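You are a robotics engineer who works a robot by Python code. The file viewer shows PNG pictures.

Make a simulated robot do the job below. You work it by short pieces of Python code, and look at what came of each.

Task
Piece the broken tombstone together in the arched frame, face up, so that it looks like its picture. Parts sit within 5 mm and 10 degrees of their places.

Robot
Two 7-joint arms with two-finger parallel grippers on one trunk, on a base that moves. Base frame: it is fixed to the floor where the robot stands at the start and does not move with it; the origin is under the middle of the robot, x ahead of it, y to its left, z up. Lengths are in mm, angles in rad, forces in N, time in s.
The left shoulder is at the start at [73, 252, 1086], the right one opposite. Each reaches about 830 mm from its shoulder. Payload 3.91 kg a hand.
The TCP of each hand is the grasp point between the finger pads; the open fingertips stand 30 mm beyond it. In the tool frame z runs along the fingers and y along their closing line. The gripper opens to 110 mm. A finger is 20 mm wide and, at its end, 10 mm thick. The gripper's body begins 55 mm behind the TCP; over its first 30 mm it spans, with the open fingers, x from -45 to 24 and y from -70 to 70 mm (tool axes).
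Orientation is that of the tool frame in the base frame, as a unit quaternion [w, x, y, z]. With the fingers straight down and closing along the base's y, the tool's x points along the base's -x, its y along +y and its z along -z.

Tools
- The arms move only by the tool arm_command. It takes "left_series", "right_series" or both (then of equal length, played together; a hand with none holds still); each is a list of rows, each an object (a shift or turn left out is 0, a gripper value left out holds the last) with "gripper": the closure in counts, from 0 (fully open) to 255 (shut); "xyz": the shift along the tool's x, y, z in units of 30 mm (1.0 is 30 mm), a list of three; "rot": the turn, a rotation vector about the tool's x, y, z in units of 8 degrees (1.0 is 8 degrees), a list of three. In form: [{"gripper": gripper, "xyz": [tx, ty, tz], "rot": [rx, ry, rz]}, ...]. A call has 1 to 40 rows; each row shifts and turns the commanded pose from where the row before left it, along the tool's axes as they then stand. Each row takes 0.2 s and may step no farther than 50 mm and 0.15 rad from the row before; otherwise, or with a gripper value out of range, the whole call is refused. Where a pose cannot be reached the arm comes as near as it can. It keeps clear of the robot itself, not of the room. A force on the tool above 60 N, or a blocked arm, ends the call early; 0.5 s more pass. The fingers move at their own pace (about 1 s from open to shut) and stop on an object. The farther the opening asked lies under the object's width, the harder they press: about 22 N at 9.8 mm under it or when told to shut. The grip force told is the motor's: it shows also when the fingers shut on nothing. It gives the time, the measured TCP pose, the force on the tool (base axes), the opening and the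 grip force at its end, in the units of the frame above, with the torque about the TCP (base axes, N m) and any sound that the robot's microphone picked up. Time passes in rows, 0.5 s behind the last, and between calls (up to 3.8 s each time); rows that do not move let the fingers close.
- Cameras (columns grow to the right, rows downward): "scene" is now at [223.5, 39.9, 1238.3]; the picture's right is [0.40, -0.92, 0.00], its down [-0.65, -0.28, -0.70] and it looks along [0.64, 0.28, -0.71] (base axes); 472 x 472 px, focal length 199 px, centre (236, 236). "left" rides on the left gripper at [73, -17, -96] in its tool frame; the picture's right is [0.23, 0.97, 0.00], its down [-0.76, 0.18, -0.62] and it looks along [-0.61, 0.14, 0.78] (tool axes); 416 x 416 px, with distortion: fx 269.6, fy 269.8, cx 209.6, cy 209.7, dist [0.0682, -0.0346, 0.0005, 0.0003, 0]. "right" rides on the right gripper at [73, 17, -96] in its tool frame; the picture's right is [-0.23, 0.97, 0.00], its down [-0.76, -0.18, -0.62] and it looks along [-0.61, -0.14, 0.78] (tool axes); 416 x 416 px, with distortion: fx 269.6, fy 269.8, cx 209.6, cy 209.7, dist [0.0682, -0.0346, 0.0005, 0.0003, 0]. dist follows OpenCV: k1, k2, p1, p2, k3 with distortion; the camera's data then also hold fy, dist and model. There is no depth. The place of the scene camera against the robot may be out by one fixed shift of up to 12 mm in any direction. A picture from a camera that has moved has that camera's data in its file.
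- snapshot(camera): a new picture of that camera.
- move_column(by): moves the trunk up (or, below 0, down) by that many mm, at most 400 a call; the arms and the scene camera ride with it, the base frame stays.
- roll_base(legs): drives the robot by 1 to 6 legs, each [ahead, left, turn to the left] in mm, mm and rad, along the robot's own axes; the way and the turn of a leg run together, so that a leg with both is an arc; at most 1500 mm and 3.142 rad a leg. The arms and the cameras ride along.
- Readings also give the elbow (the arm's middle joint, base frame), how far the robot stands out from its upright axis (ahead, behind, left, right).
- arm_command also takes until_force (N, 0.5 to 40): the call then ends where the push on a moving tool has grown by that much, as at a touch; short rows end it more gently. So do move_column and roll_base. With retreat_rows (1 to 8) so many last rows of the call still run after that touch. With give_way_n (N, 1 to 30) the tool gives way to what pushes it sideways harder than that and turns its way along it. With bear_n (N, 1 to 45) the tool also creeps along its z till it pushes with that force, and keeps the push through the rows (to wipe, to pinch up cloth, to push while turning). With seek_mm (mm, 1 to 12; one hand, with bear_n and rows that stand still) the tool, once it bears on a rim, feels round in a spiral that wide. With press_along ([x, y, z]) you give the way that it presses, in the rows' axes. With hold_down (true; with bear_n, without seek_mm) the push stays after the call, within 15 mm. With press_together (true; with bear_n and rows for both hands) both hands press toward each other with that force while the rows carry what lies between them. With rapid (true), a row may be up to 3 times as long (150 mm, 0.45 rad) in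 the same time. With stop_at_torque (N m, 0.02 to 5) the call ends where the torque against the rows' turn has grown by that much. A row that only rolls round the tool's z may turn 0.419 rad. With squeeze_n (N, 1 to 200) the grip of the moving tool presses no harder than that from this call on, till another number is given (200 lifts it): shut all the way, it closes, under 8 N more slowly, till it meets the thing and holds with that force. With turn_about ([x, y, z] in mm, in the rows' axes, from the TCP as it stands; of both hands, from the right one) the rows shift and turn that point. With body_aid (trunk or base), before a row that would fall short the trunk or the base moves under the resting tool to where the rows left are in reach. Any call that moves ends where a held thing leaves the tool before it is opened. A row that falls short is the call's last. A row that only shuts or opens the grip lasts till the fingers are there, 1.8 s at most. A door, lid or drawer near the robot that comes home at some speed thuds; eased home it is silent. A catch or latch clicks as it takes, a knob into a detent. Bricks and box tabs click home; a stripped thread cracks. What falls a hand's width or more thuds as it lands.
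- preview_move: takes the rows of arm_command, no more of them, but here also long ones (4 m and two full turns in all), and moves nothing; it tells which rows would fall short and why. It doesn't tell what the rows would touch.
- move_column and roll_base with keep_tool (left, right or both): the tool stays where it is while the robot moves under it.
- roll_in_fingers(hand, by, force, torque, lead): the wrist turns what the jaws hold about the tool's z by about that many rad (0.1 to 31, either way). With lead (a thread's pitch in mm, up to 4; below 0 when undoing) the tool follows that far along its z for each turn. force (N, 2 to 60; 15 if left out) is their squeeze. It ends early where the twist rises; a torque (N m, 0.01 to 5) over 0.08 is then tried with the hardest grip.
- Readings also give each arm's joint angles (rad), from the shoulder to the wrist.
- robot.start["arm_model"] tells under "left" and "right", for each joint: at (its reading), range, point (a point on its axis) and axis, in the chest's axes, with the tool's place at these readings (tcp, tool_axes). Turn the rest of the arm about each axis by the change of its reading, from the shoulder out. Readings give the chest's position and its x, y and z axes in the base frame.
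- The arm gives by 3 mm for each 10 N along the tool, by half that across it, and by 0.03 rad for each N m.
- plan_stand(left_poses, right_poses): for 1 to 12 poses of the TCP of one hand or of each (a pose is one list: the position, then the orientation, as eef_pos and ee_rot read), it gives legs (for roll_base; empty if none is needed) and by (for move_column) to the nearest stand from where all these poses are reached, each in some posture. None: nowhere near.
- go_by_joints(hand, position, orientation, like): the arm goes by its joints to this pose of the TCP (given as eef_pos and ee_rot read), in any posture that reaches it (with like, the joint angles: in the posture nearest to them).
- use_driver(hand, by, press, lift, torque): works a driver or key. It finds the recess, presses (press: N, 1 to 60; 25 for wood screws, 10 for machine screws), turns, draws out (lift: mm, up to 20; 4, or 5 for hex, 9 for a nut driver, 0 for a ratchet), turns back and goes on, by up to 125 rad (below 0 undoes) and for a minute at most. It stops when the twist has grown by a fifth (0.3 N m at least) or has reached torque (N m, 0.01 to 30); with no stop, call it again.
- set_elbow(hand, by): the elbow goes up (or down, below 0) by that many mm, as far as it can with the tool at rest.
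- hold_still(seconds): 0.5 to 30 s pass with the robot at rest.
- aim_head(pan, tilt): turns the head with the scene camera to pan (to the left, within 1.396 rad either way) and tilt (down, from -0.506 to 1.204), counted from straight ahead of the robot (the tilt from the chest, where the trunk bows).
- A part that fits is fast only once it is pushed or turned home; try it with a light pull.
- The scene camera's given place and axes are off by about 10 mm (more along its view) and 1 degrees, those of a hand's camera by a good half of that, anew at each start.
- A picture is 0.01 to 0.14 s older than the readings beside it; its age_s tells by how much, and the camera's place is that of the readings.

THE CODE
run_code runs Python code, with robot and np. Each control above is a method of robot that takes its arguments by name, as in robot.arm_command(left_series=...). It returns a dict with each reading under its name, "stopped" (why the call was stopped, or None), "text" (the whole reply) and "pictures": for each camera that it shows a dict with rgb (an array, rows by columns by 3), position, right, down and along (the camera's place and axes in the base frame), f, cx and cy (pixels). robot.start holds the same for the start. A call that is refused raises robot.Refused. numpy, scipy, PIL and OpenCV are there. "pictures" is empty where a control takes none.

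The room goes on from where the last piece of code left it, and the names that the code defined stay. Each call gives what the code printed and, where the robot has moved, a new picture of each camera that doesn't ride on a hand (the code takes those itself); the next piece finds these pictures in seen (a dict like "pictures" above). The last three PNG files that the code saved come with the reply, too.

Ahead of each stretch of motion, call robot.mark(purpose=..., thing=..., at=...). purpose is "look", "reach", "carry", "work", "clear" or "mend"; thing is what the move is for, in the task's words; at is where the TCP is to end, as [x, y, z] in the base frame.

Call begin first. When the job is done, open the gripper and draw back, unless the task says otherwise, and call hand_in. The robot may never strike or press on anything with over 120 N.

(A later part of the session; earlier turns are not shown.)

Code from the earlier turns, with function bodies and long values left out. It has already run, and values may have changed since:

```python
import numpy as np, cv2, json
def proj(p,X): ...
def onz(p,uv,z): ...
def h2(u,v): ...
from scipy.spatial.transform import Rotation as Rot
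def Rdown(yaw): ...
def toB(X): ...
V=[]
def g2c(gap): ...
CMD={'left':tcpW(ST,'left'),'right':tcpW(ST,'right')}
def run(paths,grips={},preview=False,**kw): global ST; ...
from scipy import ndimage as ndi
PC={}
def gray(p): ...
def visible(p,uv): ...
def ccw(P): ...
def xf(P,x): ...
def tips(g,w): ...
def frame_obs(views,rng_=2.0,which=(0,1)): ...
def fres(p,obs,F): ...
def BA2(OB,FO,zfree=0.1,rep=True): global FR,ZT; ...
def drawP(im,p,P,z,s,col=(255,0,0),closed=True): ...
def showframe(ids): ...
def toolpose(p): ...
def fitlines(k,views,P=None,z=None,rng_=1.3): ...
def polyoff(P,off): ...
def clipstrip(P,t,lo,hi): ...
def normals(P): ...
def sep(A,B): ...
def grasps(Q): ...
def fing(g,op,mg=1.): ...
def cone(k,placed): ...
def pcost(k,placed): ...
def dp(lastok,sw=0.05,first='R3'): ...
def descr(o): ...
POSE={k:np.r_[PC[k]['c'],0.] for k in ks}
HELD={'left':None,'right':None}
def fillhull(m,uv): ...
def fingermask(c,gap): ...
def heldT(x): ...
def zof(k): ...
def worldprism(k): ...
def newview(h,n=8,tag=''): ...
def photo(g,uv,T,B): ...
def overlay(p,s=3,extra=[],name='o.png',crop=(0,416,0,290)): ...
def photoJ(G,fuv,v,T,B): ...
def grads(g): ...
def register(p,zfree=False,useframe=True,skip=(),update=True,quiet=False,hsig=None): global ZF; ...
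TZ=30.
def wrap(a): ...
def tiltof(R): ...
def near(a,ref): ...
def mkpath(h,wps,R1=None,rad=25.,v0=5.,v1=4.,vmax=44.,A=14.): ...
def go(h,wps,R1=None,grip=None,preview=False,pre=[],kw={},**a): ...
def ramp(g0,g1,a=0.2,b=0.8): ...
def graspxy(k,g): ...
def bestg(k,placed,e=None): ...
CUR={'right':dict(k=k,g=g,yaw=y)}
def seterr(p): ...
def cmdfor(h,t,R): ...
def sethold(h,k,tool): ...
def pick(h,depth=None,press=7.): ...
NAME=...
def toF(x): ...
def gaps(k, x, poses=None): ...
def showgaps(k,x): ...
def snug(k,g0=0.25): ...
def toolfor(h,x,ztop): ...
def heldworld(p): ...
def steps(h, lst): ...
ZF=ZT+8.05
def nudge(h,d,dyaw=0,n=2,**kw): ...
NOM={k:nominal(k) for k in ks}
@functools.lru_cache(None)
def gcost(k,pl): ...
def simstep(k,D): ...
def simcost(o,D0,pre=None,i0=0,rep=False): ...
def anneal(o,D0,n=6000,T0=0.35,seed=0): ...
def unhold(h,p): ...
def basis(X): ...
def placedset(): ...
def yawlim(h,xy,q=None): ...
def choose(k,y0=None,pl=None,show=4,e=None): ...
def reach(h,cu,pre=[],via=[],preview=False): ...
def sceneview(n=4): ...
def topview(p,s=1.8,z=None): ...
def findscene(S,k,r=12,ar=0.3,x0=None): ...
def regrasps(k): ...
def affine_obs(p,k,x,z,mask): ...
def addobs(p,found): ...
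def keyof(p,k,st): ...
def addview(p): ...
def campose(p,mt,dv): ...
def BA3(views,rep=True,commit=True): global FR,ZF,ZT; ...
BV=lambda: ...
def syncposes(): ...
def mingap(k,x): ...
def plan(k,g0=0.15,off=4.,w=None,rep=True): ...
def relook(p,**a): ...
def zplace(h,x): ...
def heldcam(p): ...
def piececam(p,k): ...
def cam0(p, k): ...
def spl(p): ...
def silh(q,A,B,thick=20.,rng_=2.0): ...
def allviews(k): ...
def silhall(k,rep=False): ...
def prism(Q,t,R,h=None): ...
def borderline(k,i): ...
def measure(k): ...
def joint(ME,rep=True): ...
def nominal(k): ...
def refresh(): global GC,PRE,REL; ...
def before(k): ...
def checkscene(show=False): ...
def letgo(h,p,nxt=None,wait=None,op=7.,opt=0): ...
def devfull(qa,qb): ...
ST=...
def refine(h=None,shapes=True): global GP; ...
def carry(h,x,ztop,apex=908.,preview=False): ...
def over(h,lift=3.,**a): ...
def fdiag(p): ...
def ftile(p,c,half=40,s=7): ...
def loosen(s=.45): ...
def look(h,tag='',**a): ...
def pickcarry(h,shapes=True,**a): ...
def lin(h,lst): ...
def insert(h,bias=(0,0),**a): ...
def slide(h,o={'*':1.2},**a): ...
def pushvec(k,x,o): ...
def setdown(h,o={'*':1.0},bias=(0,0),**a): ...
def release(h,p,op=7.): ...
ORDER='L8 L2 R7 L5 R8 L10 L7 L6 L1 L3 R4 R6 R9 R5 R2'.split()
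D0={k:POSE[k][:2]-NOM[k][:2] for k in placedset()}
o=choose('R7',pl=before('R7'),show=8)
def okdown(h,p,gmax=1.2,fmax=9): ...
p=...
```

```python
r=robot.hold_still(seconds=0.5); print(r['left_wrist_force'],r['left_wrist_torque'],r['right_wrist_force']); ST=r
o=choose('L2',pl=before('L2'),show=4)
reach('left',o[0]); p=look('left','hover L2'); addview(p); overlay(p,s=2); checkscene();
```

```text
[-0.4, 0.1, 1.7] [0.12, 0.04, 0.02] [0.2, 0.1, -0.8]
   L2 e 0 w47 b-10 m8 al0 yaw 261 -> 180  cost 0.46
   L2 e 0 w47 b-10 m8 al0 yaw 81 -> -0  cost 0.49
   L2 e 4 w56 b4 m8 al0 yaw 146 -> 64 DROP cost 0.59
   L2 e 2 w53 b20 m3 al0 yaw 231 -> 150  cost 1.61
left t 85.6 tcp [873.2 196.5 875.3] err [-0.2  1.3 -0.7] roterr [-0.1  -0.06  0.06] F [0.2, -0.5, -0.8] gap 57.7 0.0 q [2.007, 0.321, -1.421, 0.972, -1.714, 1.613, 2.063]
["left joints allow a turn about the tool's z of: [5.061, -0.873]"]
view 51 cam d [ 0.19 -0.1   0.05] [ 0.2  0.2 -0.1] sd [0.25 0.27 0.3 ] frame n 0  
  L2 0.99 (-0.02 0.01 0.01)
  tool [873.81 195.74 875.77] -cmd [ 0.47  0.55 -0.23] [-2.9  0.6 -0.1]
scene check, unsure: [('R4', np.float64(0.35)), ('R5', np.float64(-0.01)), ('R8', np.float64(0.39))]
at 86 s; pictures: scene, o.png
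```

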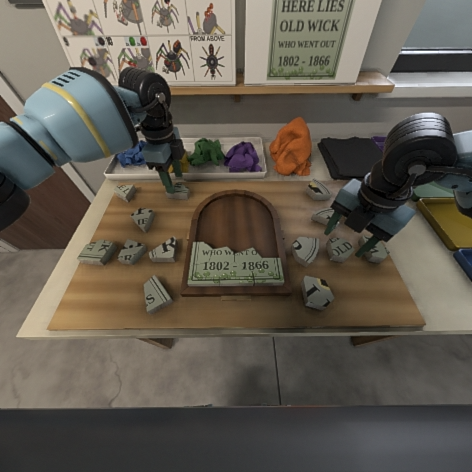

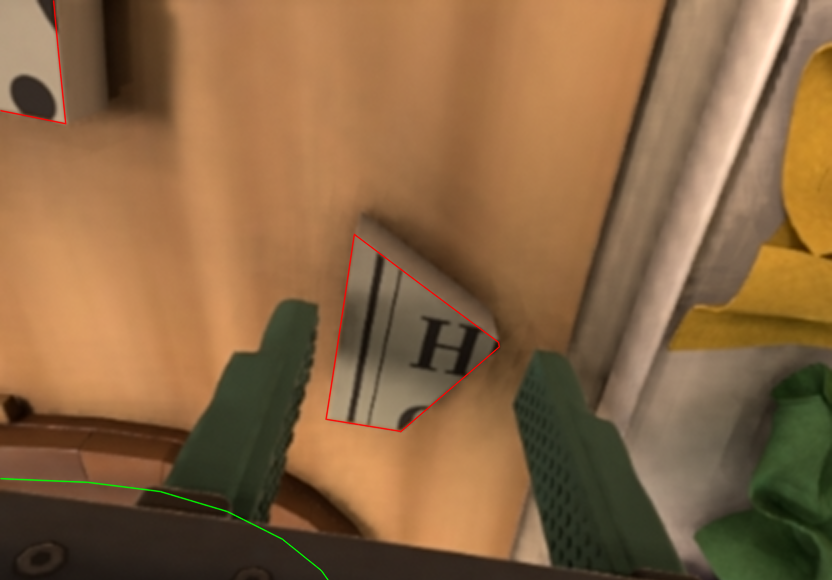

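```python
def fit6(ps,k,rep=True):
    x0=ps[-1]['found'][k][1]; its=[]
    def fuv(v,p,X): 
        R=Rot.from_rotvec([v[4],v[5],0]).as_matrix()@Rot.from_euler('z',v[2]).as_matrix(); return proj(p,X@R[:,:2].T+[v[0],v[1],ZF+v[3]])
    v=np.r_[x0,0,0,0]
    for p in ps:
        X=PC[k]['X']; uv=fuv(v,p,X); ok=visible(dict(mask=p['mask1']),uv)&(uv>6).all(1)&(uv<409).all(1)
        if ok.sum()<400: continue
        X=X[ok]; T=PC[k]['T'][ok]; B=basis(X); T=T-B@(B.T@T); T/=T.std(); its.append((p,X,T,B,grads(ndi.gaussian_filter(gray(p),.6))))
    P0=np.diag(1/np.array([5,5,.1,4,.08,.08])**2); v0=v.copy()
    for i in range(8):
        H=P0.copy(); b=-P0@(v-v0)
        for p,X,T,B,G in its:
            r,J=photoJ(G,lambda v:fuv(v,p,X),v,T,B); s=max(.2,np.sqrt((r**2).mean())); w=1/(s*s*25)/(1+(r/(2.5*s))**2); H+=J.T@(J*w[:,None]); b-=J.T@(r*w)
        v=v+np.linalg.solve(H,b)
    sd=np.sqrt(np.diag(np.linalg.inv(H)))
    return '%s dz %.1f±%.1f tilt(%.1f %.1f)±%.1f'%(k,v[3],sd[3],*np.degrees(v[4:]),np.degrees(sd[4:].max()))
def heights(p): print(p['id'],'; '.join(fit6([p],k) for k,(st,x,c) in p['found'].items() if st=='placed' and c>.85))
for i in (42,44,48,49,50): heights(V[i])
S=sceneview(6)
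for k in sorted(placedset()): x,c=findscene(S,k,r=2,ar=0); print(k,np.round(x-POSE[k],2),round(c,2))
```

```text
42 L4 dz -0.0±1.3 tilt(-0.6 0.4)±1.3; L9 dz -0.1±0.8 tilt(-0.4 -0.0)±0.6; R1 dz 0.1±3.1 tilt(3.2 -0.2)±3.2; R3 dz 0.4±1.0 tilt(-0.2 0.6)±0.6
44 L4 dz -0.6±2.1 tilt(-0.5 0.6)±2.6; L9 dz -0.1±0.8 tilt(-0.2 0.0)±0.6; R1 dz -2.6±1.5 tilt(1.3 -0.7)±1.0; R3 dz 0.0±0.4 tilt(0.0 0.2)±0.2; R10 dz 0.5±0.4 tilt(-0.2 0.0)±0.4
48 L4 dz 0.3±1.8 tilt(1.7 1.3)±2.0; L9 dz 0.5±2.7 tilt(0.2 2.0)±2.4; R1 dz -0.8±0.8 tilt(0.4 -1.0)±0.5; R3 dz 0.2±0.8 tilt(-0.2 0.3)±0.5; R10 dz 0.5±0.5 tilt(-0.1 0.1)±0.6
49 L4 dz 0.8±1.2 tilt(-0.4 0.0)±0.7; L9 dz -0.2±1.6 tilt(-0.3 1.6)±1.5; R1 dz -0.5±1.2 tilt(0.2 -0.6)±1.0; R3 dz 0.2±0.8 tilt(-0.2 0.2)±0.6; R10 dz -0.2±0.5 tilt(0.3 0.2)±0.6
50 L4 dz 0.4±0.8 tilt(-0.1 0.0)±0.4; L8 dz -0.2±0.4 tilt(-0.1 -0.0)±0.5; L9 dz -0.4±1.0 tilt(-0.2 0.3)±0.6; R1 dz -0.4±1.3 tilt(0.0 -0.8)±1.1; R3 dz -0.1±1.1 tilt(-0.1 0.3)±0.8; R10 dz 0.1±0.5 tilt(0.1 0.1)±0.6
L4 [1.05 0.3  0.01] 0.92
L8 [ 0.71 -0.   -0.  ] 0.91
L9 [ 0.87 -0.01 -0.  ] 0.86
R1 [0.46 0.06 0.  ] 0.93
R10 [0.53 0.34 0.01] 0.91
R3 [ 0.33 -0.18  0.01] 0.92
at 86 s; pictures: none, as the robot has not moved
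```

```python
MARG={'left':3.1,'right':2.4}; DEPTH=5.6
def zplace(h,x):
    k=HELD[h][0]; g=CUR[h]['g']; fl=[xf(f,x) for f in fing(g,3.5,1.5)]
    hit=[m for m in placedset() if min(sep(f,xf(PC[m]['Q'],POSE[m])) for f in fl)<0]
    return (ZF+(TZ-HELD[h][1][3])+MARG[h] if hit else ZF+0.2),hit
for i in (12,10,51):
    p=V[i]; print(i,np.round(p['position']))
for z in (810,820,830,840,850):
    print(z,'v12 foot',np.round(onz(V[12],[h2(300,300)],z)[0,0]),'rim front',np.round(onz(V[12],[h2(300,311)],z)[0,0]),'| v10 rim front',np.round(onz(V[10],[h2(300,478)],z)[0,0]),'| v51 rim front',np.round(onz(V[51],[h2(660,222)],z)[0,0]),'dark foot',np.round(onz(V[51],[h2(612,200)],z)[0,0]))
```

```text
12 [ 776.  280. 1059.]
10 [ 702.  245. 1064.]
51 [867. 274. 974.]
810 v12 foot 938.0 rim front 945.0 | v10 rim front 943.0 | v51 rim front 942.0 dark foot 926.0
820 v12 foot 931.0 rim front 938.0 | v10 rim front 934.0 | v51 rim front 938.0 dark foot 923.0
830 v12 foot 925.0 rim front 931.0 | v10 rim front 924.0 | v51 rim front 933.0 dark foot 919.0
840 v12 foot 918.0 rim front 924.0 | v10 rim front 915.0 | v51 rim front 929.0 dark foot 916.0
850 v12 foot 912.0 rim front 917.0 | v10 rim front 905.0 | v51 rim front 924.0 dark foot 912.0
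at 86 s; pictures: none, as the robot has not moved
```

```python
p=pickcarry('left',off=4.5)
x,z,tl=heldworld(p); assert mingap('L2',x)>-1 and p['found']['L2'][2]>.85
p=setdown('left',{'*':1.0},off=4.5); overlay(p,s=2,name='b.png')
if okdown('left',p): p=release('left',p); overlay(p,s=2,name='b.png')
```

```text
left t 86.9 tcp [872.6 195.3 856.7] err [-0.3  0.7 -0.4] roterr [ 0.41 -0.01 -0.11] F [-1.1, -0.1, 0.4] gap 46.7 12.7 q [1.981, 0.318, -1.435, 0.97, -1.731, 1.585, 2.065]
["left joints allow a turn about the tool's z of: [5.061, -0.873]"]
view 52 cam d [ 0.26 -0.02 -0.14] [ 0.1  0.2 -0.2] sd [0.45 0.45 0.28] frame n 0  
  L2 0.98 (-1.04 0.07 0.28)
  tool [872.68 195.52 856.54] -cmd [-0.18  0.87 -0.56] [ 4.1  2.1 -3. ]
held [-8.48  -5.937  1.732 24.032 -0.003 -0.007] depth 6.0 w 47.5
mounts [ -0.7  -0.5  -4.7 -15.3  -2.3  -5.9  -1.   -6.5   1.1  -0.    7.4   7.7   4.   -1.9]
FR [580.546  29.269  -0.004 191.105 175.367  95.563  15.366 828.486] [0.12 0.11 0.   0.17 0.26 0.25 0.03 0.23] ZT [832.5    7.89] [0.23 0.18]
g,W,H1,R [  0.54 189.03 174.22  94.48] [0.19 0.5  0.72 0.31]
[(('L4', 0, 24), [3.9, 3.5]), (('L7', 0, 12), [3.9]), (('R5', 3, 16), [-4.1]), (('R9', 0, 12), [3.6])]
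changed []
plan L2 offset [ 3.2 -3.1] clearance 3.31
  gaps L2 R1(0.17 0.21) F13(0.17 0.17) | off nominal [-1.4  0.8] -0.01 deg
left t 90.1 tcp [721.   97.8 888.5] err [ 0.9  1.4 -0. ] roterr [ 0.04  0.13 -0.14] F [-0.5, 0.7, 0.4] gap 46.7 12.8 q [2.007, 0.396, -1.457, 1.682, -1.662, 1.655, 1.267]
["left joints allow a turn about the tool's z of: [4.189, -1.745]"]
view 53 cam d [-0.08  0.02  0.3 ] [-0.6 -0.1  0.1] sd [0.23 0.2  0.24] frame n 5 0.5 
  HELD L2 ncc0.99 z 24.10 tilt [-0.17 -0.25] d [ 0.03 -0.03 -0.02] dth -0.02; L7 0.99 (0.06 -0.03 0.03); R1 0.99 (-0.30 0.10 0.47); R10 0.97 (-0.22 -0.02 0.16)
  tool [720.98  96.51 889.52] -cmd [0.86 0.08 0.97] [-1.7  1.5  0.2]
  piece at [712.68 102.58] top 865.38 tilt [-0.11 -0.05]
  gaps L2 R1(4.72 4.58) F13(3.76 3.75) | off nominal [ 2.8 -2.7] -0.02 deg
53 [(0, 0, [0.1, 0.0]), (0, 0, [0.0, -0.2]), (1, 0, [0.25, -0.05]), (1, 12, [0.1, -0.1]), (1, 13, [-0.05, 0.15])]
plan L2 offset [ 3.2 -3.1] clearance 3.32
  gaps L2 R1(0.32 0.17) F13(0.20 0.24) | off nominal [-1.7  0.8] 0.03 deg
push [-1.  1.] over [] z 840.6
left t 91.6 tcp [714.6 100.  864.5] err [-0.3 -0.7  1.8] roterr [-0.22 -0.14 -0.08] F [1.3, 0.3, 4.3] gap 46.7 12.8 q [1.965, 0.414, -1.48, 1.71, -1.703, 1.62, 1.276]
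["left joints allow a turn about the tool's z of: [4.189, -1.745]"]
view 54 cam d [ 0.26 -0.07  0.41] [ 0.5  0.2 -0.9] sd [0.23 0.18 0.25] frame n 3 0.5 
  HELD L2 ncc0.99 z 24.08 tilt [-0.19 -0.18] d [ 0.02  0.   -0.02] dth -0.00; L7 0.99 (0.06 -0.02 0.00); R1 0.99 (-0.78 0.00 -0.09)
  tool [715.55 100.27 864.89] -cmd [ 0.66 -0.45  2.15] [-4.2 -2.  -0.9]
  piece at [707.34 106.33] top 840.75 tilt [-0.16 -0.27]
  gaps L2 R1(0.20 0.07) F13(0.04 0.01) | off nominal [-2.6  1. ] -0.04 deg
  force W [ 1.3 -0.1  4.3]
  OK
left t 92.6 tcp [714.6 100.1 864.5] err [-0.3 -0.6  1.8] roterr [-0.2  -0.02 -0.08] F [0.6, 0.0, 0.6] gap 53.3 0.0 q [1.965, 0.414, -1.48, 1.709, -1.702, 1.62, 1.276]
["left joints allow a turn about the tool's z of: [4.189, -1.745]"]
view 55 cam d [ 0.23 -0.04  0.28] [ 1.1 -0.3 -0.6] sd [0.24 0.17 0.22] frame n 3 0.4 
  L2 0.99 (-0.28 0.05 -0.10); L7 0.98 (0.00 -0.01 -0.01); R1 0.99 (-0.13 0.09 0.09)
  tool [715.46 100.39 864.73] -cmd [ 0.57 -0.33  1.99] [-4.4  0.3 -1.3]
  gaps L2 R1(0.12 -0.10) F13(0.05 -0.09) | off nominal [-2.9  1. ] -0.14 deg
at 93 s; pictures: scene, a.png, o.png, b.png
```

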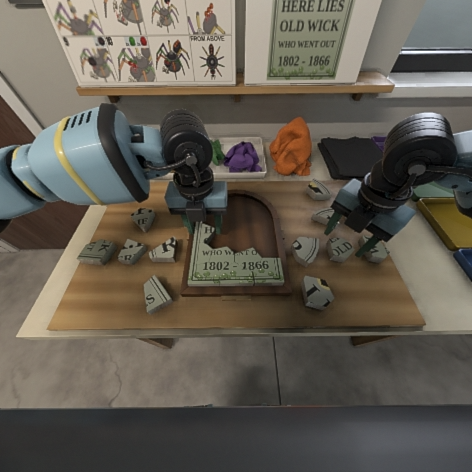

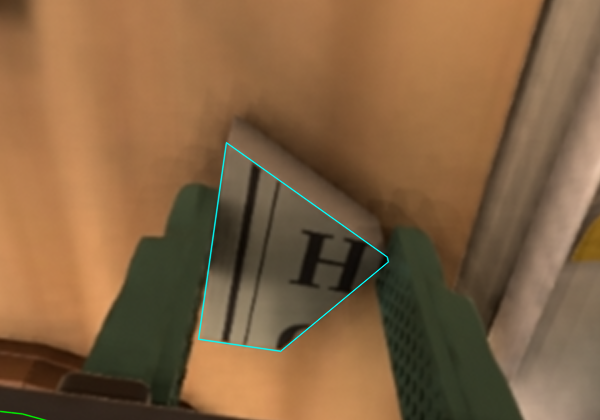

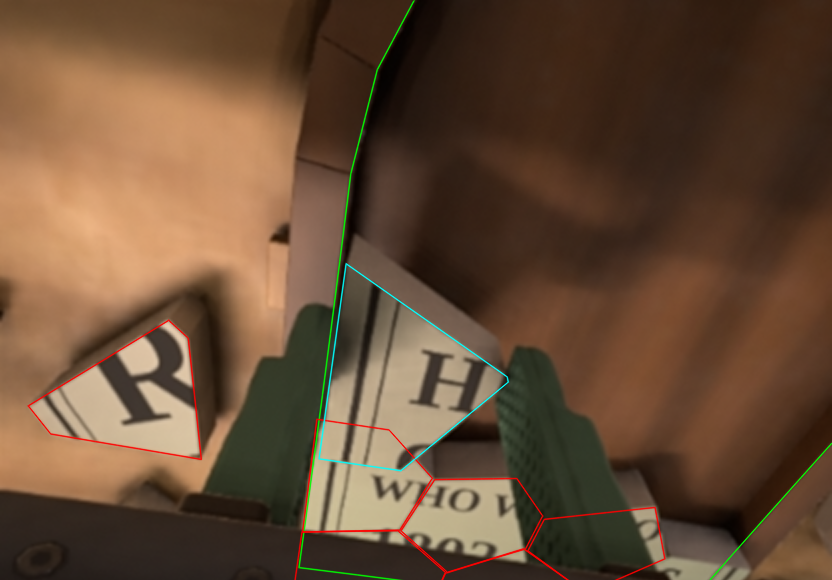

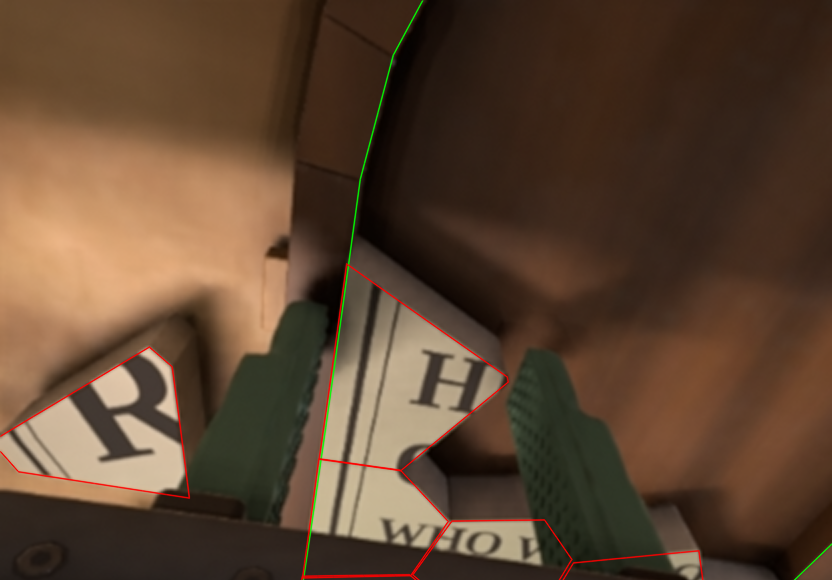

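```python
D0={k:POSE[k][:2]-NOM[k][:2] for k in placedset()}; print({k:np.round(v,1).tolist() for k,v in D0.items()})
CG=0.12; DMAX=2.8
oa='R7 L5 R8 L10 L7 L6 L1 L3 R4 R6 R9 R5 R2'.split(); ob='R7 L5 R8 R4 R5 R2 L10 L7 L6 R9 R6 L3 L1'.split(); oc='R7 L5 R8 L10 R4 R5 R2 R9 R6 L7 L6 L3 L1'.split()
for o in (oa,ob,oc): simcost(o,D0,rep=True)
for s,o in enumerate([oa,ob,oc,ob]): simcost(anneal(o,D0,3000,seed=s),D0,rep=True)
```

```text
{'R3': [-1.0, 1.2], 'L8': [-2.2, -0.1], 'L4': [-0.4, -0.9], 'R10': [-1.1, 0.6], 'L9': [-0.9, 1.5], 'R1': [-2.3, 1.1], 'L2': [-2.9, 1.0]}
R7(e1 tau2.1 d-1.5,0.6 DROP) L5(e1 tau2.5 d-0.8,-0.9 DROP) R8(e3 tau1.2 d-2.5,-0.3 DROP) L10(e3 tau3.4 d-1.0,-0.9 DROP) L7(e2 tau4.7 d-2.5,0.9) L6(e2 tau3.7 d-1.6,0.9 DROP) L1(e1 tau2.8 d-1.6,0.9 DROP) L3(e0 tau2.9 d-2.7,-0.6 DROP) R4(e0 tau2.5 d-2.4,1.2 DROP) R6(e6 tau2.6 d-1.4,-0.9) R9(e1 tau2.1 d-2.7,-0.6 DROP) R5(e1 tau2.1 d-1.0,2.5 DROP) R2(e0 tau1.8 d-0.8,0.4 DROP) => 8.30
R7(e1 tau2.1 d-1.5,0.6 DROP) L5(e1 tau2.5 d-0.8,-0.9 DROP) R8(e3 tau1.2 d-2.5,-0.3 DROP) R4(e0 tau5.0 d0.4,0.8) R5(e1 tau2.7 d0.3,1.0 DROP) R2(e0 tau2.7 d0.9,0.9) L10(e3 tau3.4 d-1.0,-0.9 DROP) L7(e4 tau3.7 d0.8,0.9 DROP) L6(e2 tau3.6 d-1.4,2.1 DROP) R9(e1 tau2.3 d0.8,1.2 DROP) R6(e5 tau1.3 d2.0,0.3 DROP) L3(e0 tau2.4 d1.2,-2.1 DROP) L1(e1 tau2.4 d-0.6,-1.0 DROP) => 7.75
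R7(e1 tau2.1 d-1.5,0.6 DROP) L5(e1 tau2.5 d-0.8,-0.9 DROP) R8(e3 tau1.2 d-2.5,-0.3 DROP) L10(e3 tau3.4 d-1.0,-0.9 DROP) R4(e0 tau5.0 d0.4,0.8) R5(e1 tau2.7 d0.3,1.0 DROP) R2(e0 tau2.7 d0.9,0.9) R9(e1 tau4.4 d1.2,0.6 DROP) R6(e5 tau1.0 d2.0,0.3 DROP) L7(e4 tau1.3 d0.8,0.9 DROP) L6(e2 tau1.7 d1.8,0.9 DROP) L3(e0 tau2.4 d1.2,-2.1 DROP) L1(e1 tau2.4 d-0.6,-1.0 DROP) => 8.94
R4(e0 tau5.0 d0.4,0.8) R7(e1 tau2.1 d-1.5,0.6 DROP) L5(e1 tau2.5 d-0.8,-0.9 DROP) L7(e4 tau3.7 d0.8,0.9 DROP) L6(e2 tau3.6 d-1.4,2.1 DROP) L1(e1 tau4.3 d-0.3,1.6 DROP) L10(e3 tau3.4 d-1.0,-0.9 DROP) R8(e3 tau1.1 d-1.0,-0.2 DROP) R5(e1 tau2.7 d0.3,1.0 DROP) R2(e0 tau2.7 d0.9,0.9) R9(e1 tau2.3 d0.8,1.2 DROP) R6(e5 tau1.3 d2.0,0.3 DROP) L3(e0 tau1.9 d-0.2,0.2 DROP) => 7.49
R4(e0 tau5.0 d0.4,0.8) R5(e1 tau2.7 d0.3,1.0 DROP) R2(e0 tau2.7 d0.9,0.9) R7(e1 tau2.1 d-1.5,0.6 DROP) L5(e1 tau2.5 d-0.8,-0.9 DROP) L7(e4 tau3.7 d0.8,0.9 DROP) L10(e3 tau3.4 d-1.0,-0.9 DROP) L6(e2 tau3.6 d-1.4,2.1 DROP) L1(e1 tau4.3 d-0.3,1.6 DROP) R9(e1 tau2.3 d0.8,1.2 DROP) R6(e5 tau1.3 d2.0,0.3 DROP) L3(e0 tau1.9 d-0.2,0.2 DROP) R8(e3 tau1.1 d-1.0,-0.2 DROP) => 7.53
L5(e1 tau2.5 d-0.8,-0.9 DROP) L7(e2 tau4.7 d-2.5,0.9) L10(e3 tau3.4 d-1.0,-0.9 DROP) R7(e1 tau2.1 d-1.5,0.6 DROP) R6(e3 tau3.5 d-0.3,-0.9) R2(e0 tau2.4 d0.0,-1.5) R4(e0 tau2.5 d-2.4,1.2 DROP) R5(e1 tau2.1 d-0.2,1.8 DROP) L6(e2 tau3.7 d-1.6,0.9 DROP) L3(e0 tau3.8 d-0.3,-1.6 DROP) L1(e1 tau1.9 d1.2,-1.0 DROP) R9(e1 tau1.7 d-0.6,0.3 DROP) R8(e3 tau1.2 d-0.4,-0.3 DROP) => 7.41
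R4(e0 tau5.0 d0.4,0.8) R5(e1 tau2.7 d0.3,1.0 DROP) R2(e0 tau2.7 d0.9,0.9) R7(e1 tau2.1 d-1.5,0.6 DROP) L5(e1 tau2.5 d-0.8,-0.9 DROP) L7(e4 tau3.7 d0.8,0.9 DROP) L10(e3 tau3.4 d-1.0,-0.9 DROP) L6(e2 tau3.6 d-1.4,2.1 DROP) L1(e1 tau4.3 d-0.3,1.6 DROP) R9(e1 tau2.3 d0.8,1.2 DROP) R8(e3 tau1.1 d-1.0,-0.2 DROP) R6(e5 tau1.3 d2.0,0.3 DROP) L3(e0 tau1.9 d-0.2,0.2 DROP) => 7.49
at 93 s; pictures: none, as the robot has not moved
```

```python
ORDER=oa
o=choose('L5',pl=before('L5'),show=3); reach('left',o[0]); p=look('left','hover L5'); addview(p)
p=look('right','hover R7'); addview(p)
p=pickcarry('right',off=5.)
```

```text
L5 e 4 w60 b-4 m7 al0 yaw 117 -> 214 DROP cost 0.64
   L5 e 1 w56 b-2 m8 al0 yaw 84 -> 180 DROP cost 0.64
   L5 e 2 w57 b7 m8 al0 yaw -16 -> 80 DROP cost 0.94
left t 95.4 tcp [663.9 340.8 876.2] err [-0.2  0.   0.2] roterr [-0.23 -0.1   0.19] F [-0.5, -0.4, -0.5] gap 69.6 0.3 q [1.941, 1.129, -1.421, 2.059, -1.635, 1.597, -0.161]
["left joints allow a turn about the tool's z of: [2.793, -3.142]"]
view 56 cam d [ 0.05 -0.73  0.18] [0.9 0.  0.3] sd [0.21 0.22 0.21] frame n 0  
  L5 0.98 (-0.04 0.04 0.06); L6 0.99 (0.03 0.02 0.03)
  tool [663.27 340.6  876.46] -cmd [-0.85 -0.17  0.46] [-3.3 -0.8  3. ]
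view 57 cam d [ 0.24 -0.97  0.75] [ 0.1  1.  -0.2] sd [0.2  0.17 0.17] frame n 2 0.6 
  R4 0.98 (-0.03 0.05 -0.06); R6 0.98 (-0.00 0.00 0.02); R7 0.99 (0.01 0.00 0.02); R8 0.98 (0.00 0.06 0.00)
  tool [ 669.85 -208.45  875.45] -cmd [ 1.01 -1.66 -0.55] [1.4 1.1 2.5]
right t 96.6 tcp [ 667.3 -206.6  858.8] err [-0.4 -1.4  1.4] roterr [0.18 0.   0.14] F [0.3, 0.3, 0.9] gap 54.5 11.4 q [2.098, 0.918, -1.665, 2.044, -1.625, 1.478, 1.981]
["right joints allow a turn about the tool's z of: [1.047, -4.887]"]
view 58 cam d [-0.1  -0.51 -0.36] [-0.2  0.  -0.2] sd [0.19 0.18 0.17] frame n 1 0.3 
  R4 0.98 (-0.00 0.04 0.02); R6 0.99 (0.03 -0.05 -0.01); R7 0.99 (0.04 0.11 0.09); R8 0.97 (-0.02 0.06 0.02)
  tool [ 667.55 -205.53  858.05] -cmd [-0.17 -0.32  0.6 ] [2.8 2.3 3.1]
held [ 1.782  3.577 -2.284 25.552 -0.     0.002] depth 4.4 w 55.6
mounts [ -0.8  -0.5  -4.7 -15.4  -2.5  -6.1  -1.3  -6.4   0.9  -0.1   7.9   7.9   4.1  -1.5]
FR [580.526  29.296  -0.004 191.085 175.369  95.576  15.371 828.491] [0.12 0.11 0.   0.15 0.26 0.24 0.03 0.23] ZT [832.53   7.9 ] [0.22 0.16]
g,W,H1,R [  0.54 188.93 174.25  94.42] [0.19 0.49 0.7  0.31]
[(('L3', 4, 8), [3.4]), (('L4', 0, 24), [3.7, 3.5]), (('L7', 0, 13), [4.2]), (('L8', 3, 18), [3.5]), (('L10', 3, 7), [6.6]), (('R5', 3, 16), [-4.1]), (('R9', 0, 12), [3.7]), (('R9', 1, 4), [4.1])]
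changed []
plan R7 offset [ 2.9 -4. ] clearance 2.12
  gaps R7 L2(0.18 0.29) R1(1.60 1.31) R10(0.15 0.34) | off nominal [-1.6  0.6] -0.06 deg
right t 99.2 tcp [693.8  67.4 890.4] err [0.8 0.1 0.5] roterr [ 0.2  -0.21 -0.12] F [0.3, 0.6, -0.3] gap 54.4 11.5 q [2.136, 0.117, -1.62, 1.545, -1.545, 1.522, 2.766]
["right joints allow a turn about the tool's z of: [0.175, -5.76]"]
view 59 cam d [ 0.   -0.36  0.56] [ 1.4  1.6 -0.7] sd [0.25 0.26 0.22] frame n 6 0.4 
  L2 0.95 (-0.00 0.25 0.22); L7 0.92 (0.04 0.05 0.06); L8 0.98 (0.21 0.13 0.21); L9 0.99 (0.11 -0.02 0.26); R1 0.96 (0.21 0.10 0.04); R3 0.99 (-0.26 -0.02 0.18); HELD R7 ncc0.99 z 25.48 tilt [-0.07  0.02] d [ 0.05  0.01 -0.04] dth 0.01; R10 0.99 (0.18 0.18 0.02)
  tool [693.3   67.5  890.04] -cmd [0.32 0.19 0.1 ] [ 1.6 -4.6 -1.2]
  piece at [690.28  64.9 ] top 864.54 tilt [ 0.17 -0.17]
  gaps R7 L2(1.86 1.78) R1(6.58 6.24) R10(2.55 2.67) | off nominal [ 1.9 -3. ] -0.12 deg
59 [(0, 9, [-0.3, -0.4]), (0, 10, [-0.15, -0.35]), (0, 11, [-0.15, -0.35]), (1, 10, [0.1, 0.0]), (1, 11, [0.1, 0.1]), (1, 13, [-0.0, 0.1])]
at 99 s; pictures: scene, a.png, o.png
```

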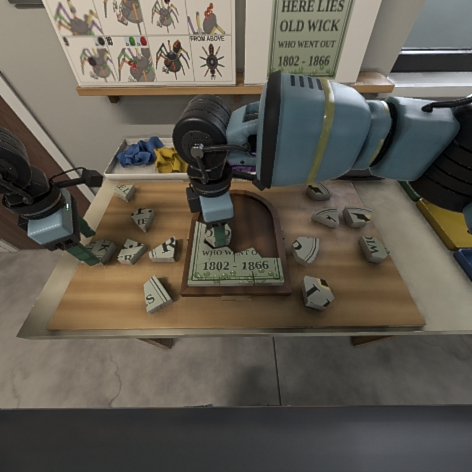

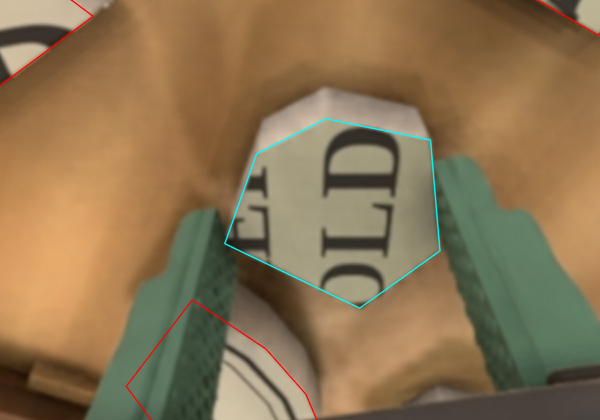

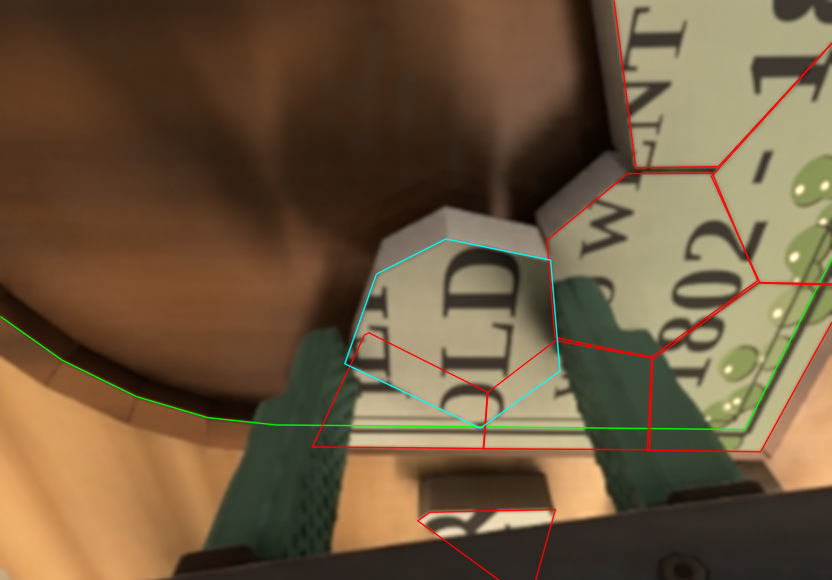

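```python
p=setdown('right',{'*':0.6},off=5.); overlay(p,s=2,name='a.png')
if okdown('right',p): p=release('right',p); overlay(p,s=2,name='b.png')
```

```text
plan R7 offset [ 2.9 -4. ] clearance 2.12
  gaps R7 L2(0.18 0.20) R1(1.51 1.24) R10(0.15 0.38) | off nominal [-1.4  0.8] 0.02 deg
push [-0.7  1. ] over ['R10', 'L2'] z 847.4
right t 100.5 tcp [689.3  70.7 872.6] err [ 0.3 -1.5 -0.1] roterr [ 0.37 -0.21 -0.21] F [-0.4, 0.0, -0.4] gap 54.4 11.4 q [2.11, 0.108, -1.639, 1.548, -1.571, 1.499, 2.777]
["right joints allow a turn about the tool's z of: [0.175, -5.76]"]
view 60 cam d [0.22 0.16 0.24] [ 0.   2.  -0.7] sd [0.25 0.25 0.23] frame n 4 0.5 
  L2 0.95 (0.12 0.06 0.02); L8 0.97 (0.07 0.12 0.06); L9 0.99 (0.03 -0.00 0.09); R1 0.97 (0.10 0.09 -0.06); R3 0.99 (-0.03 0.11 0.01); HELD R7 ncc0.99 z 25.47 tilt [-0.11  0.01] d [ 0.   -0.   -0.01] dth 0.01; R10 0.98 (-0.03 0.13 -0.02)
  tool [689.63  71.19 872.69] -cmd [ 0.59 -1.   -0.04] [ 5.4 -6.9 -1.7]
  piece at [686.6  68.6] top 847.20 tilt [ 0.22 -0.09]
  gaps R7 L2(0.60 0.59) R1(1.30 1.05) R10(-0.25 -0.02) | off nominal [-1.8  0.7] 0.00 deg
  force W [-0.4  0.1 -0.4]
  OK
right t 101.3 tcp [689.4  71.  872.9] err [ 0.4 -1.2  0.2] roterr [ 0.06 -0.04  0.05] F [0.1, 0.7, -0.1] gap 61.5 0.0 q [2.11, 0.103, -1.637, 1.539, -1.564, 1.504, 2.768]
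["right joints allow a turn about the tool's z of: [0.175, -5.76]"]
view 61 cam d [ 0.58 -0.13  0.27] [ 0.2  1.6 -0.3] sd [0.25 0.23 0.21] frame n 4 0.4 
  L2 0.97 (-0.00 0.14 0.07); L8 0.97 (-0.03 0.12 0.02); L9 0.99 (-0.01 0.12 0.05); R1 0.96 (0.02 0.10 0.05); R7 0.99 (-0.02 0.03 0.13); R10 0.96 (-0.08 0.11 -0.07)
  tool [689.77  71.59 872.99] -cmd [ 0.73 -0.6   0.26] [ 0.5 -0.9  3.4]
  gaps R7 L2(0.68 0.72) R1(1.31 1.10) R10(-0.25 0.08) | off nominal [-1.8  0.8] 0.14 deg
at 101 s; pictures: scene, a.png, b.png
```

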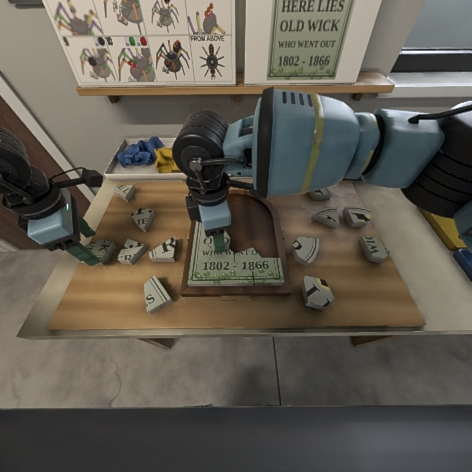

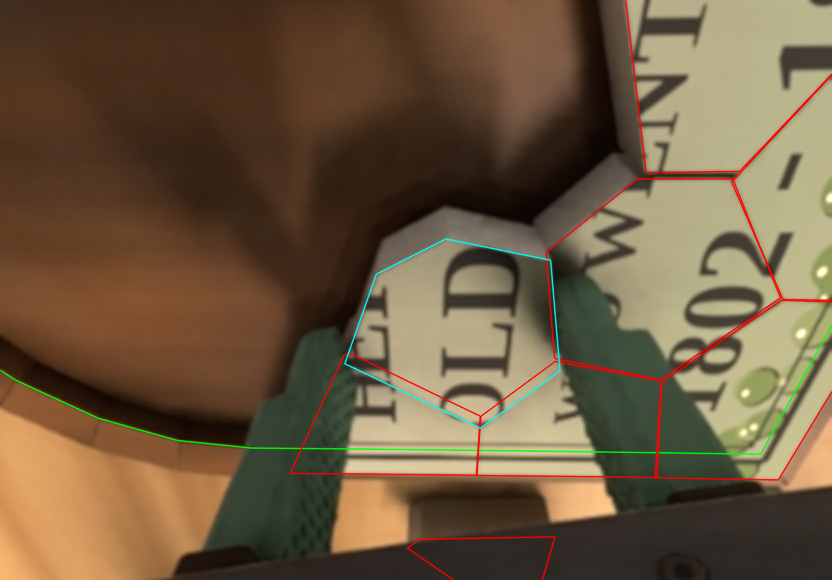

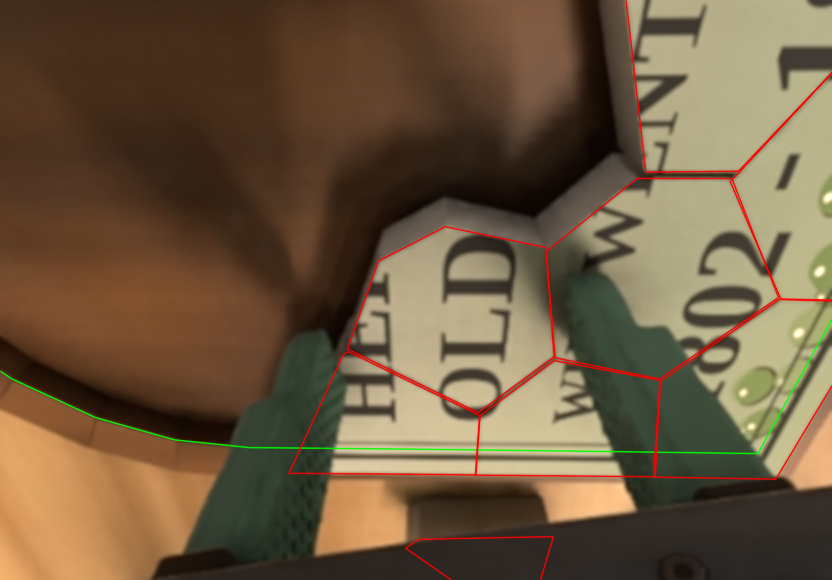

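```python
D0={k:POSE[k][:2]-NOM[k][:2] for k in placedset()}
simcost('L5 R8 L10 L7 L6 L1 L3 R4 R6 R9 R5 R2'.split(),D0,rep=True)
ORDER='R8 L5 L10 L7 L6 L1 L3 R4 R6 R9 R5 R2'.split(); simcost(ORDER,D0,rep=True)
o=choose('R8',pl=before('R8'),show=6)
```

```text
L5(e1 tau2.6 d-0.8,-0.9 DROP) R8(e3 tau1.2 d-2.4,0.4 DROP) L10(e3 tau3.4 d-1.0,-0.9 DROP) L7(e2 tau4.7 d-2.5,0.9) L6(e2 tau3.8 d-1.8,1.0 DROP) L1(e1 tau2.5 d-1.5,1.4 DROP) L3(e0 tau3.0 d-2.7,-0.6 DROP) R4(e0 tau2.6 d-2.4,1.2 DROP) R6(e6 tau2.6 d-1.4,-1.0) R9(e1 tau2.2 d-2.7,-0.6 DROP) R5(e1 tau2.1 d-1.0,2.5 DROP) R2(e0 tau1.9 d-0.9,0.4 DROP) => 7.57
R8(e3 tau2.8 d-2.4,0.6 DROP) L5(e1 tau0.9 d-0.8,0.6 DROP) L10(e3 tau3.4 d-1.4,-0.9 DROP) L7(e2 tau4.7 d-2.5,0.9) L6(e2 tau3.8 d-1.8,1.0 DROP) L1(e1 tau2.5 d-1.5,1.4 DROP) L3(e0 tau3.0 d-2.7,-0.6 DROP) R4(e0 tau2.6 d-2.4,1.2 DROP) R6(e6 tau2.6 d-1.6,-1.0) R9(e1 tau2.2 d-2.7,-0.6 DROP) R5(e1 tau2.1 d-1.0,2.5 DROP) R2(e0 tau1.9 d-0.9,0.3 DROP) => 7.95
   R8 e 0 w55 b-2 m7 al0 yaw -105 -> -192 DROP cost 0.53
   R8 e 3 w55 b2 m7 al0 yaw -104 -> -190 DROP cost 0.53
   R8 e 1 w66 b6 m3 al0 yaw -50 -> -136 DROP cost 1.09
   R8 e 2 w43 b-18 m5 al0 yaw -162 -> -248 DROP cost 1.84
   R8 e 4 w42 b17 m7 al0 yaw 3 -> -83 DROP cost 1.90
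   R8 e 2 w43 b-18 m5 al0 yaw 18 -> -68 DROP cost 2.09
at 101 s; pictures: none, as the robot has not moved
```

```python
ORDER='L5 R8 L10 L7 L6 L1 L3 R4 R6 R9 R5 R2'.split()
o=choose('R8',pl=before('R8'),show=1); reach('right',o[0]); p=look('right','hover R8'); addview(p)
p=look('left','hover L5'); addview(p)
p=pickcarry('left',off=5.)
```

```text
R8 e 0 w55 b-2 m7 al0 yaw -105 -> -192 DROP cost 0.53
right t 106.1 tcp [ 668.2 -290.1  876.1] err [ 2.7 -3.   0.1] roterr [-0.1  -0.06  0.22] F [-0.1, 0.6, -0.4] gap 64.4 0.1 q [2.068, 1.124, -1.599, 2.023, -1.611, 1.524, -0.414]
["right joints allow a turn about the tool's z of: [3.316, -2.443]"]
view 62 cam d [-0.11 -0.12 -0.92] [-1.1 -0.9 -0.6] sd [0.23 0.23 0.24] frame n 0  
  R5 0.99 (-0.09 0.01 0.07); R8 0.99 (0.10 -0.00 -0.25)
  tool [ 667.34 -288.62  875.5 ] -cmd [ 1.89 -1.59 -0.5 ] [ 1.1 -0.1  2.7]
view 63 cam d [ 0.11 -0.34 -1.1 ] [0.6 0.5 0.2] sd [0.21 0.22 0.21] frame n 0  
  L5 0.98 (-0.01 0.03 0.05); L6 0.99 (0.01 -0.00 0.01)
  tool [663.29 340.45 876.82] -cmd [-0.82 -0.32  0.82] [-2.7 -1.6  4.4]
left t 107.4 tcp [663.9 341.3 856.3] err [-1.   0.1  0.2] roterr [ 0.35 -0.21 -0.13] F [0.0, -0.2, 0.1] gap 59.0 13.4 q [1.892, 1.119, -1.447, 2.046, -1.691, 1.555, -0.169]
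["left joints allow a turn about the tool's z of: [2.793, -3.142]"]
view 64 cam d [ 0.33 -0.47 -0.93] [ 0.4  0.7 -0.3] sd [0.21 0.22 0.2 ] frame n 0  
  L5 0.98 (0.56 0.45 0.17); L6 0.98 (-0.04 0.03 0.02)
  tool [664.53 340.87 856.85] -cmd [-0.36 -0.33  0.75] [ 3.5 -5.9 -0. ]
held [-2.295 -4.023 -2.043 24.359 -0.007  0.004] depth 5.6 w 59.8
mounts [ -0.8  -0.5  -4.6 -15.6  -2.6  -6.   -1.7  -6.5   1.   -0.2   7.6   7.9   4.5  -1.6]
FR [580.511  29.28   -0.003 191.124 175.248  95.584  15.382 828.533] [0.11 0.11 0.   0.15 0.25 0.24 0.03 0.22] ZT [832.59   7.88] [0.22 0.15]
g,W,H1,R [  0.6  189.01 174.48  94.48] [0.18 0.48 0.69 0.3 ]
[(('L2', 0, 16), [-3.3, -3.4]), (('L3', 4, 8), [3.5]), (('L4', 0, 24), [3.4, 3.4]), (('L5', 2, 18), [-6.4]), (('L7', 0, 13), [4.5]), (('L8', 3, 18), [3.9]), (('L10', 3, 7), [6.6]), (('R5', 3, 16), [-4.1]), (('R9', 0, 12), [3.7]), (('R9', 1, 4), [3.7])]
changed []
plan L5 offset [4.1 2.6] clearance 2.77
  gaps L5 L4(0.19 0.17) L8(2.75 2.67) F0(0.16 0.21) | off nominal [-0.6 -0.9] 0.02 deg
left t 111.1 tcp [674.  -39.6 888.5] err [-0.6  0.4 -0.4] roterr [-0.01 -0.01  0.01] F [-0.3, -0.7, -0.8] gap 59.0 13.6 q [2.012, 0.031, -1.482, 1.515, -1.663, 1.656, 2.063]
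["left joints allow a turn about the tool's z of: [5.061, -1.047]"]
view 65 cam d [0.48 0.28 0.99] [-0.   0.3  0.4] sd [0.25 0.25 0.25] frame n 6 0.5 
  L4 0.97 (0.10 0.06 0.11); HELD L5 ncc0.97 z 24.48 tilt [-0.54  0.21] d [0.05 0.02 0.03] dth 0.06; L8 0.99 (-0.07 -0.52 -0.16); L9 0.97 (-0.64 -0.11 -0.08); R6 0.93 (-0.01 -0.02 0.01); R10 0.97 (0.12 -0.55 -0.19)
  tool [674.26 -40.45 889.52] -cmd [-0.35 -0.43  0.64] [ 2.  -1.  -2.2]
  piece at [670.04 -38.22] top 865.08 tilt [-0.03 -0.15]
  gaps L5 L4(4.17 4.04) L8(2.52 2.50) F0(2.64 2.64) | off nominal [3.4 1.5] -0.04 deg
65 [(0, 0, [-0.2, -0.0]), (0, 1, [-0.01, -0.01]), (1, 0, [-0.39, -0.4]), (1, 0, [-0.2, -0.3]), (1, 1, [0.39, -0.01]), (1, 14, [-0.06, -0.06])]
at 111 s; pictures: scene, a.png, o.png
```

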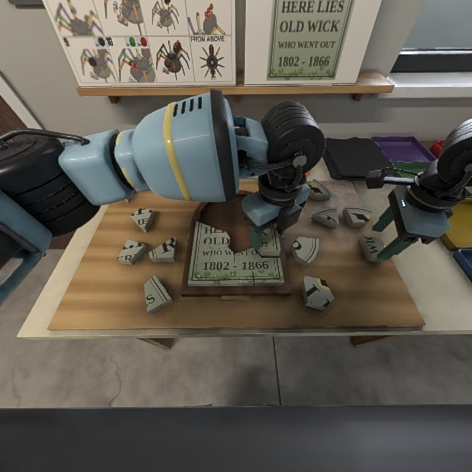

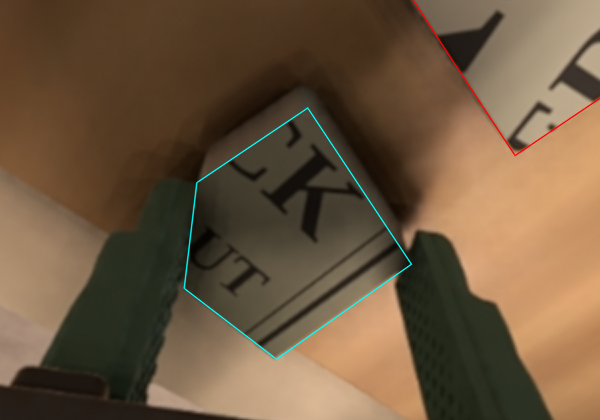

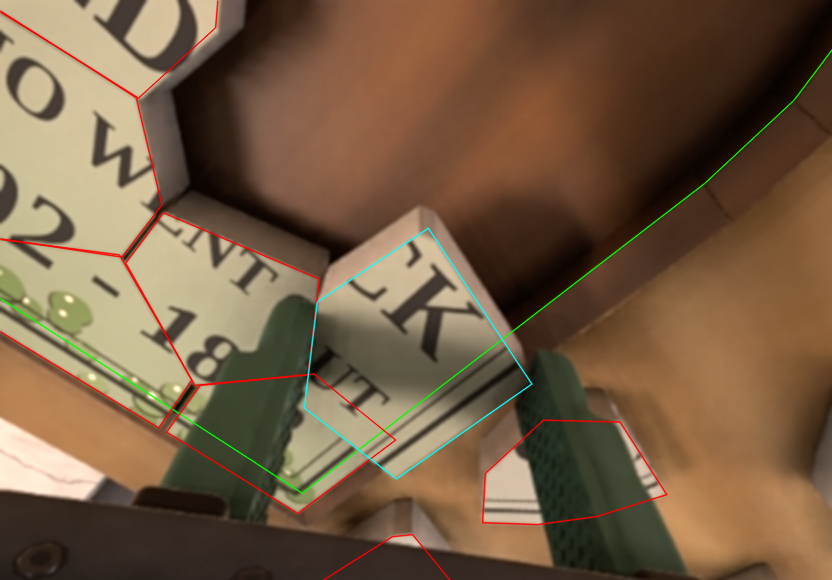

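```python
p=setdown('left',{'F':1.1,'*':1.2},off=5.); overlay(p,s=2,name='a.png')
if okdown('left',p): p=release('left',p); overlay(p,s=2,name='b.png')
```

```text
plan L5 offset [4.3 2.5] clearance 2.66
  gaps L5 L4(0.26 0.17) L8(2.38 2.39) F0(0.16 0.21) | off nominal [-0.5 -0.9] 0.02 deg
push [-1.2 -1.1] over ['L8'] z 849.1
left t 112.4 tcp [670.4 -42.8 873.7] err [0.8 0.7 0.8] roterr [-0.04 -0.16 -0.2 ] F [-0.6, 0.5, -0.6] gap 59.0 13.7 q [1.988, 0.026, -1.501, 1.52, -1.686, 1.635, 2.073]
["left joints allow a turn about the tool's z of: [5.061, -1.047]"]
view 66 cam d [-0.02  0.47  0.58] [-0.5 -0.3  0.1] sd [0.25 0.24 0.26] frame n 4 0.6 
  L4 0.98 (-0.27 -0.11 -0.21); HELD L5 ncc0.97 z 24.51 tilt [-0.62  0.23] d [-0.01  0.01  0.04] dth 0.03; L8 0.98 (0.02 -0.16 -0.07); L9 0.98 (0.00 -0.16 -0.10); R6 0.93 (0.02 0.00 -0.01); R10 0.96 (0.03 -0.21 -0.05)
  tool [669.91 -43.43 874.07] -cmd [0.37 0.1  1.2 ] [ 1.3 -2.6 -4.5]
  piece at [665.66 -41.23] top 849.60 tilt [-0.1  -0.15]
  gaps L5 L4(0.08 0.06) L8(2.48 2.47) F0(-0.36 -0.40) | off nominal [-0.9 -1.5] -0.08 deg
  force W [-0.4  0.7 -0.6]
  OK
left t 113.4 tcp [670.4 -42.7 873.7] err [0.9 0.8 0.8] roterr [-0.05 -0.05 -0.2 ] F [-0.8, -0.2, 0.3] gap 65.7 0.1 q [1.988, 0.026, -1.501, 1.52, -1.686, 1.635, 2.073]
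["left joints allow a turn about the tool's z of: [5.061, -1.047]"]
view 67 cam d [0.09 0.42 0.57] [-0.5 -0.4 -0.5] sd [0.22 0.2  0.2 ] frame n 5 0.7 
  L4 0.98 (0.01 -0.16 -0.07); L5 0.98 (0.12 0.20 0.05); L8 0.98 (0.03 -0.13 0.15); L9 0.98 (-0.02 -0.14 -0.02); R6 0.93 (-0.03 0.00 0.02); R10 0.96 (-0.01 -0.09 0.00)
  tool [670.   -43.44 874.08] -cmd [0.46 0.1  1.21] [ 1.1 -1.9 -3.8]
  gaps L5 L4(0.16 0.22) L8(2.29 2.22) F0(-0.18 -0.19) | off nominal [-0.8 -1.3] -0.03 deg
at 113 s; pictures: scene, a.png, b.png
```

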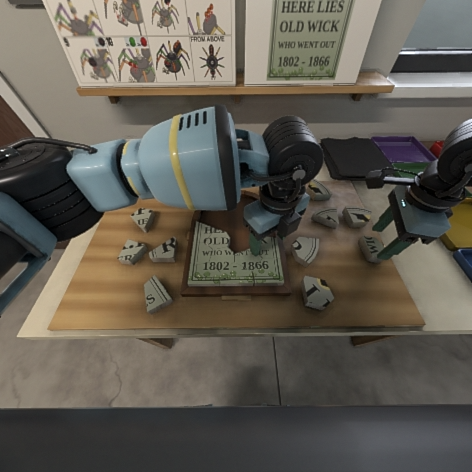

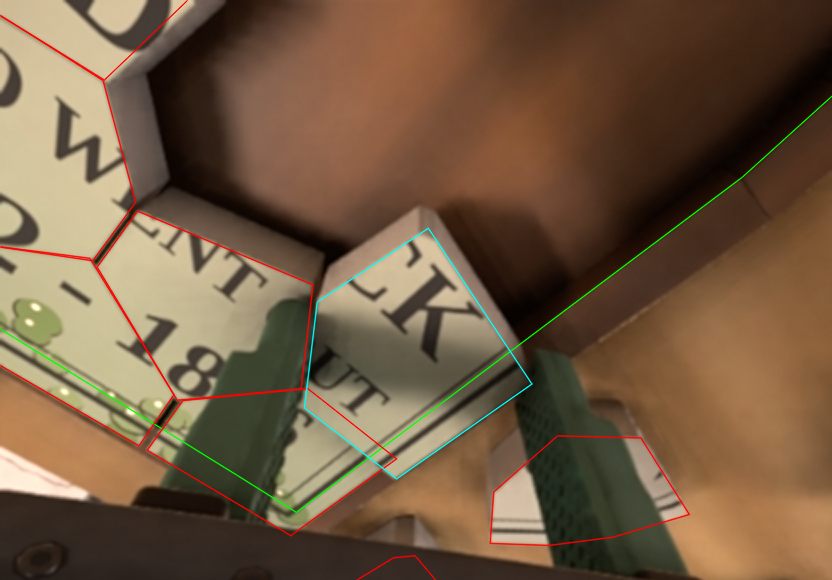

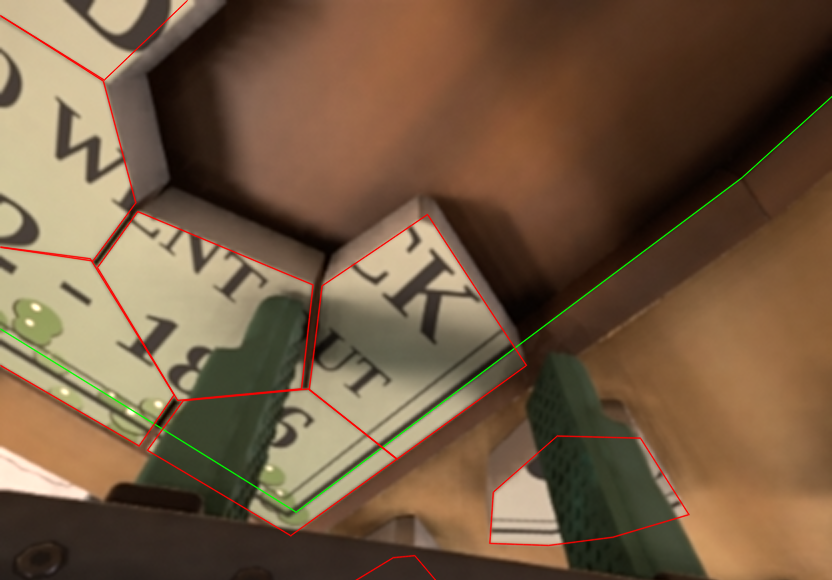

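```python
def handpoly(h,xy,yaw):
    s=-1 if h=='left' else 1; P=np.array([(-50,-78),(40,-78),(40,78),(-50,78),(102,s*17-28),(102,s*17+28)],float)
    W=np.array(xy)+P@Rdown(yaw)[:2,:2].T; return ccw(cv2.convexHull(W.astype(np.float32))[:,0].astype(float))
def placepose(cu): return xf(cu['g']['c'][None],NOM[cu['k']])[0],cu['yaw']+cu['turn']
def clearance(h,cu,others):
    A=handpoly(h,graspxy(cu['k'],cu['g'])[0],cu['yaw']); o='left' if h=='right' else 'right'
    return [round(sep(A,handpoly(o,*placepose(c)))) for c in others]
o=choose('L10',pl=before('L10'),show=4); print([clearance('left',c,[CUR['right']]) for c in o[:4]])
```

```text
L10 e 3 w65 b-12 m7 al0 yaw 142 -> 101 DROP cost 1.13
   L10 e 1 w65 b13 m7 al0 yaw 121 -> 81 DROP cost 1.20
   L10 e 0 w46 b22 m6 al0 yaw 200 -> 159 DROP cost 2.38
   L10 e 2 w47 b-23 m6 al0 yaw 221 -> 180 DROP cost 2.52
[[6], [1], [32], [42]]
at 113 s; pictures: none, as the robot has not moved
```

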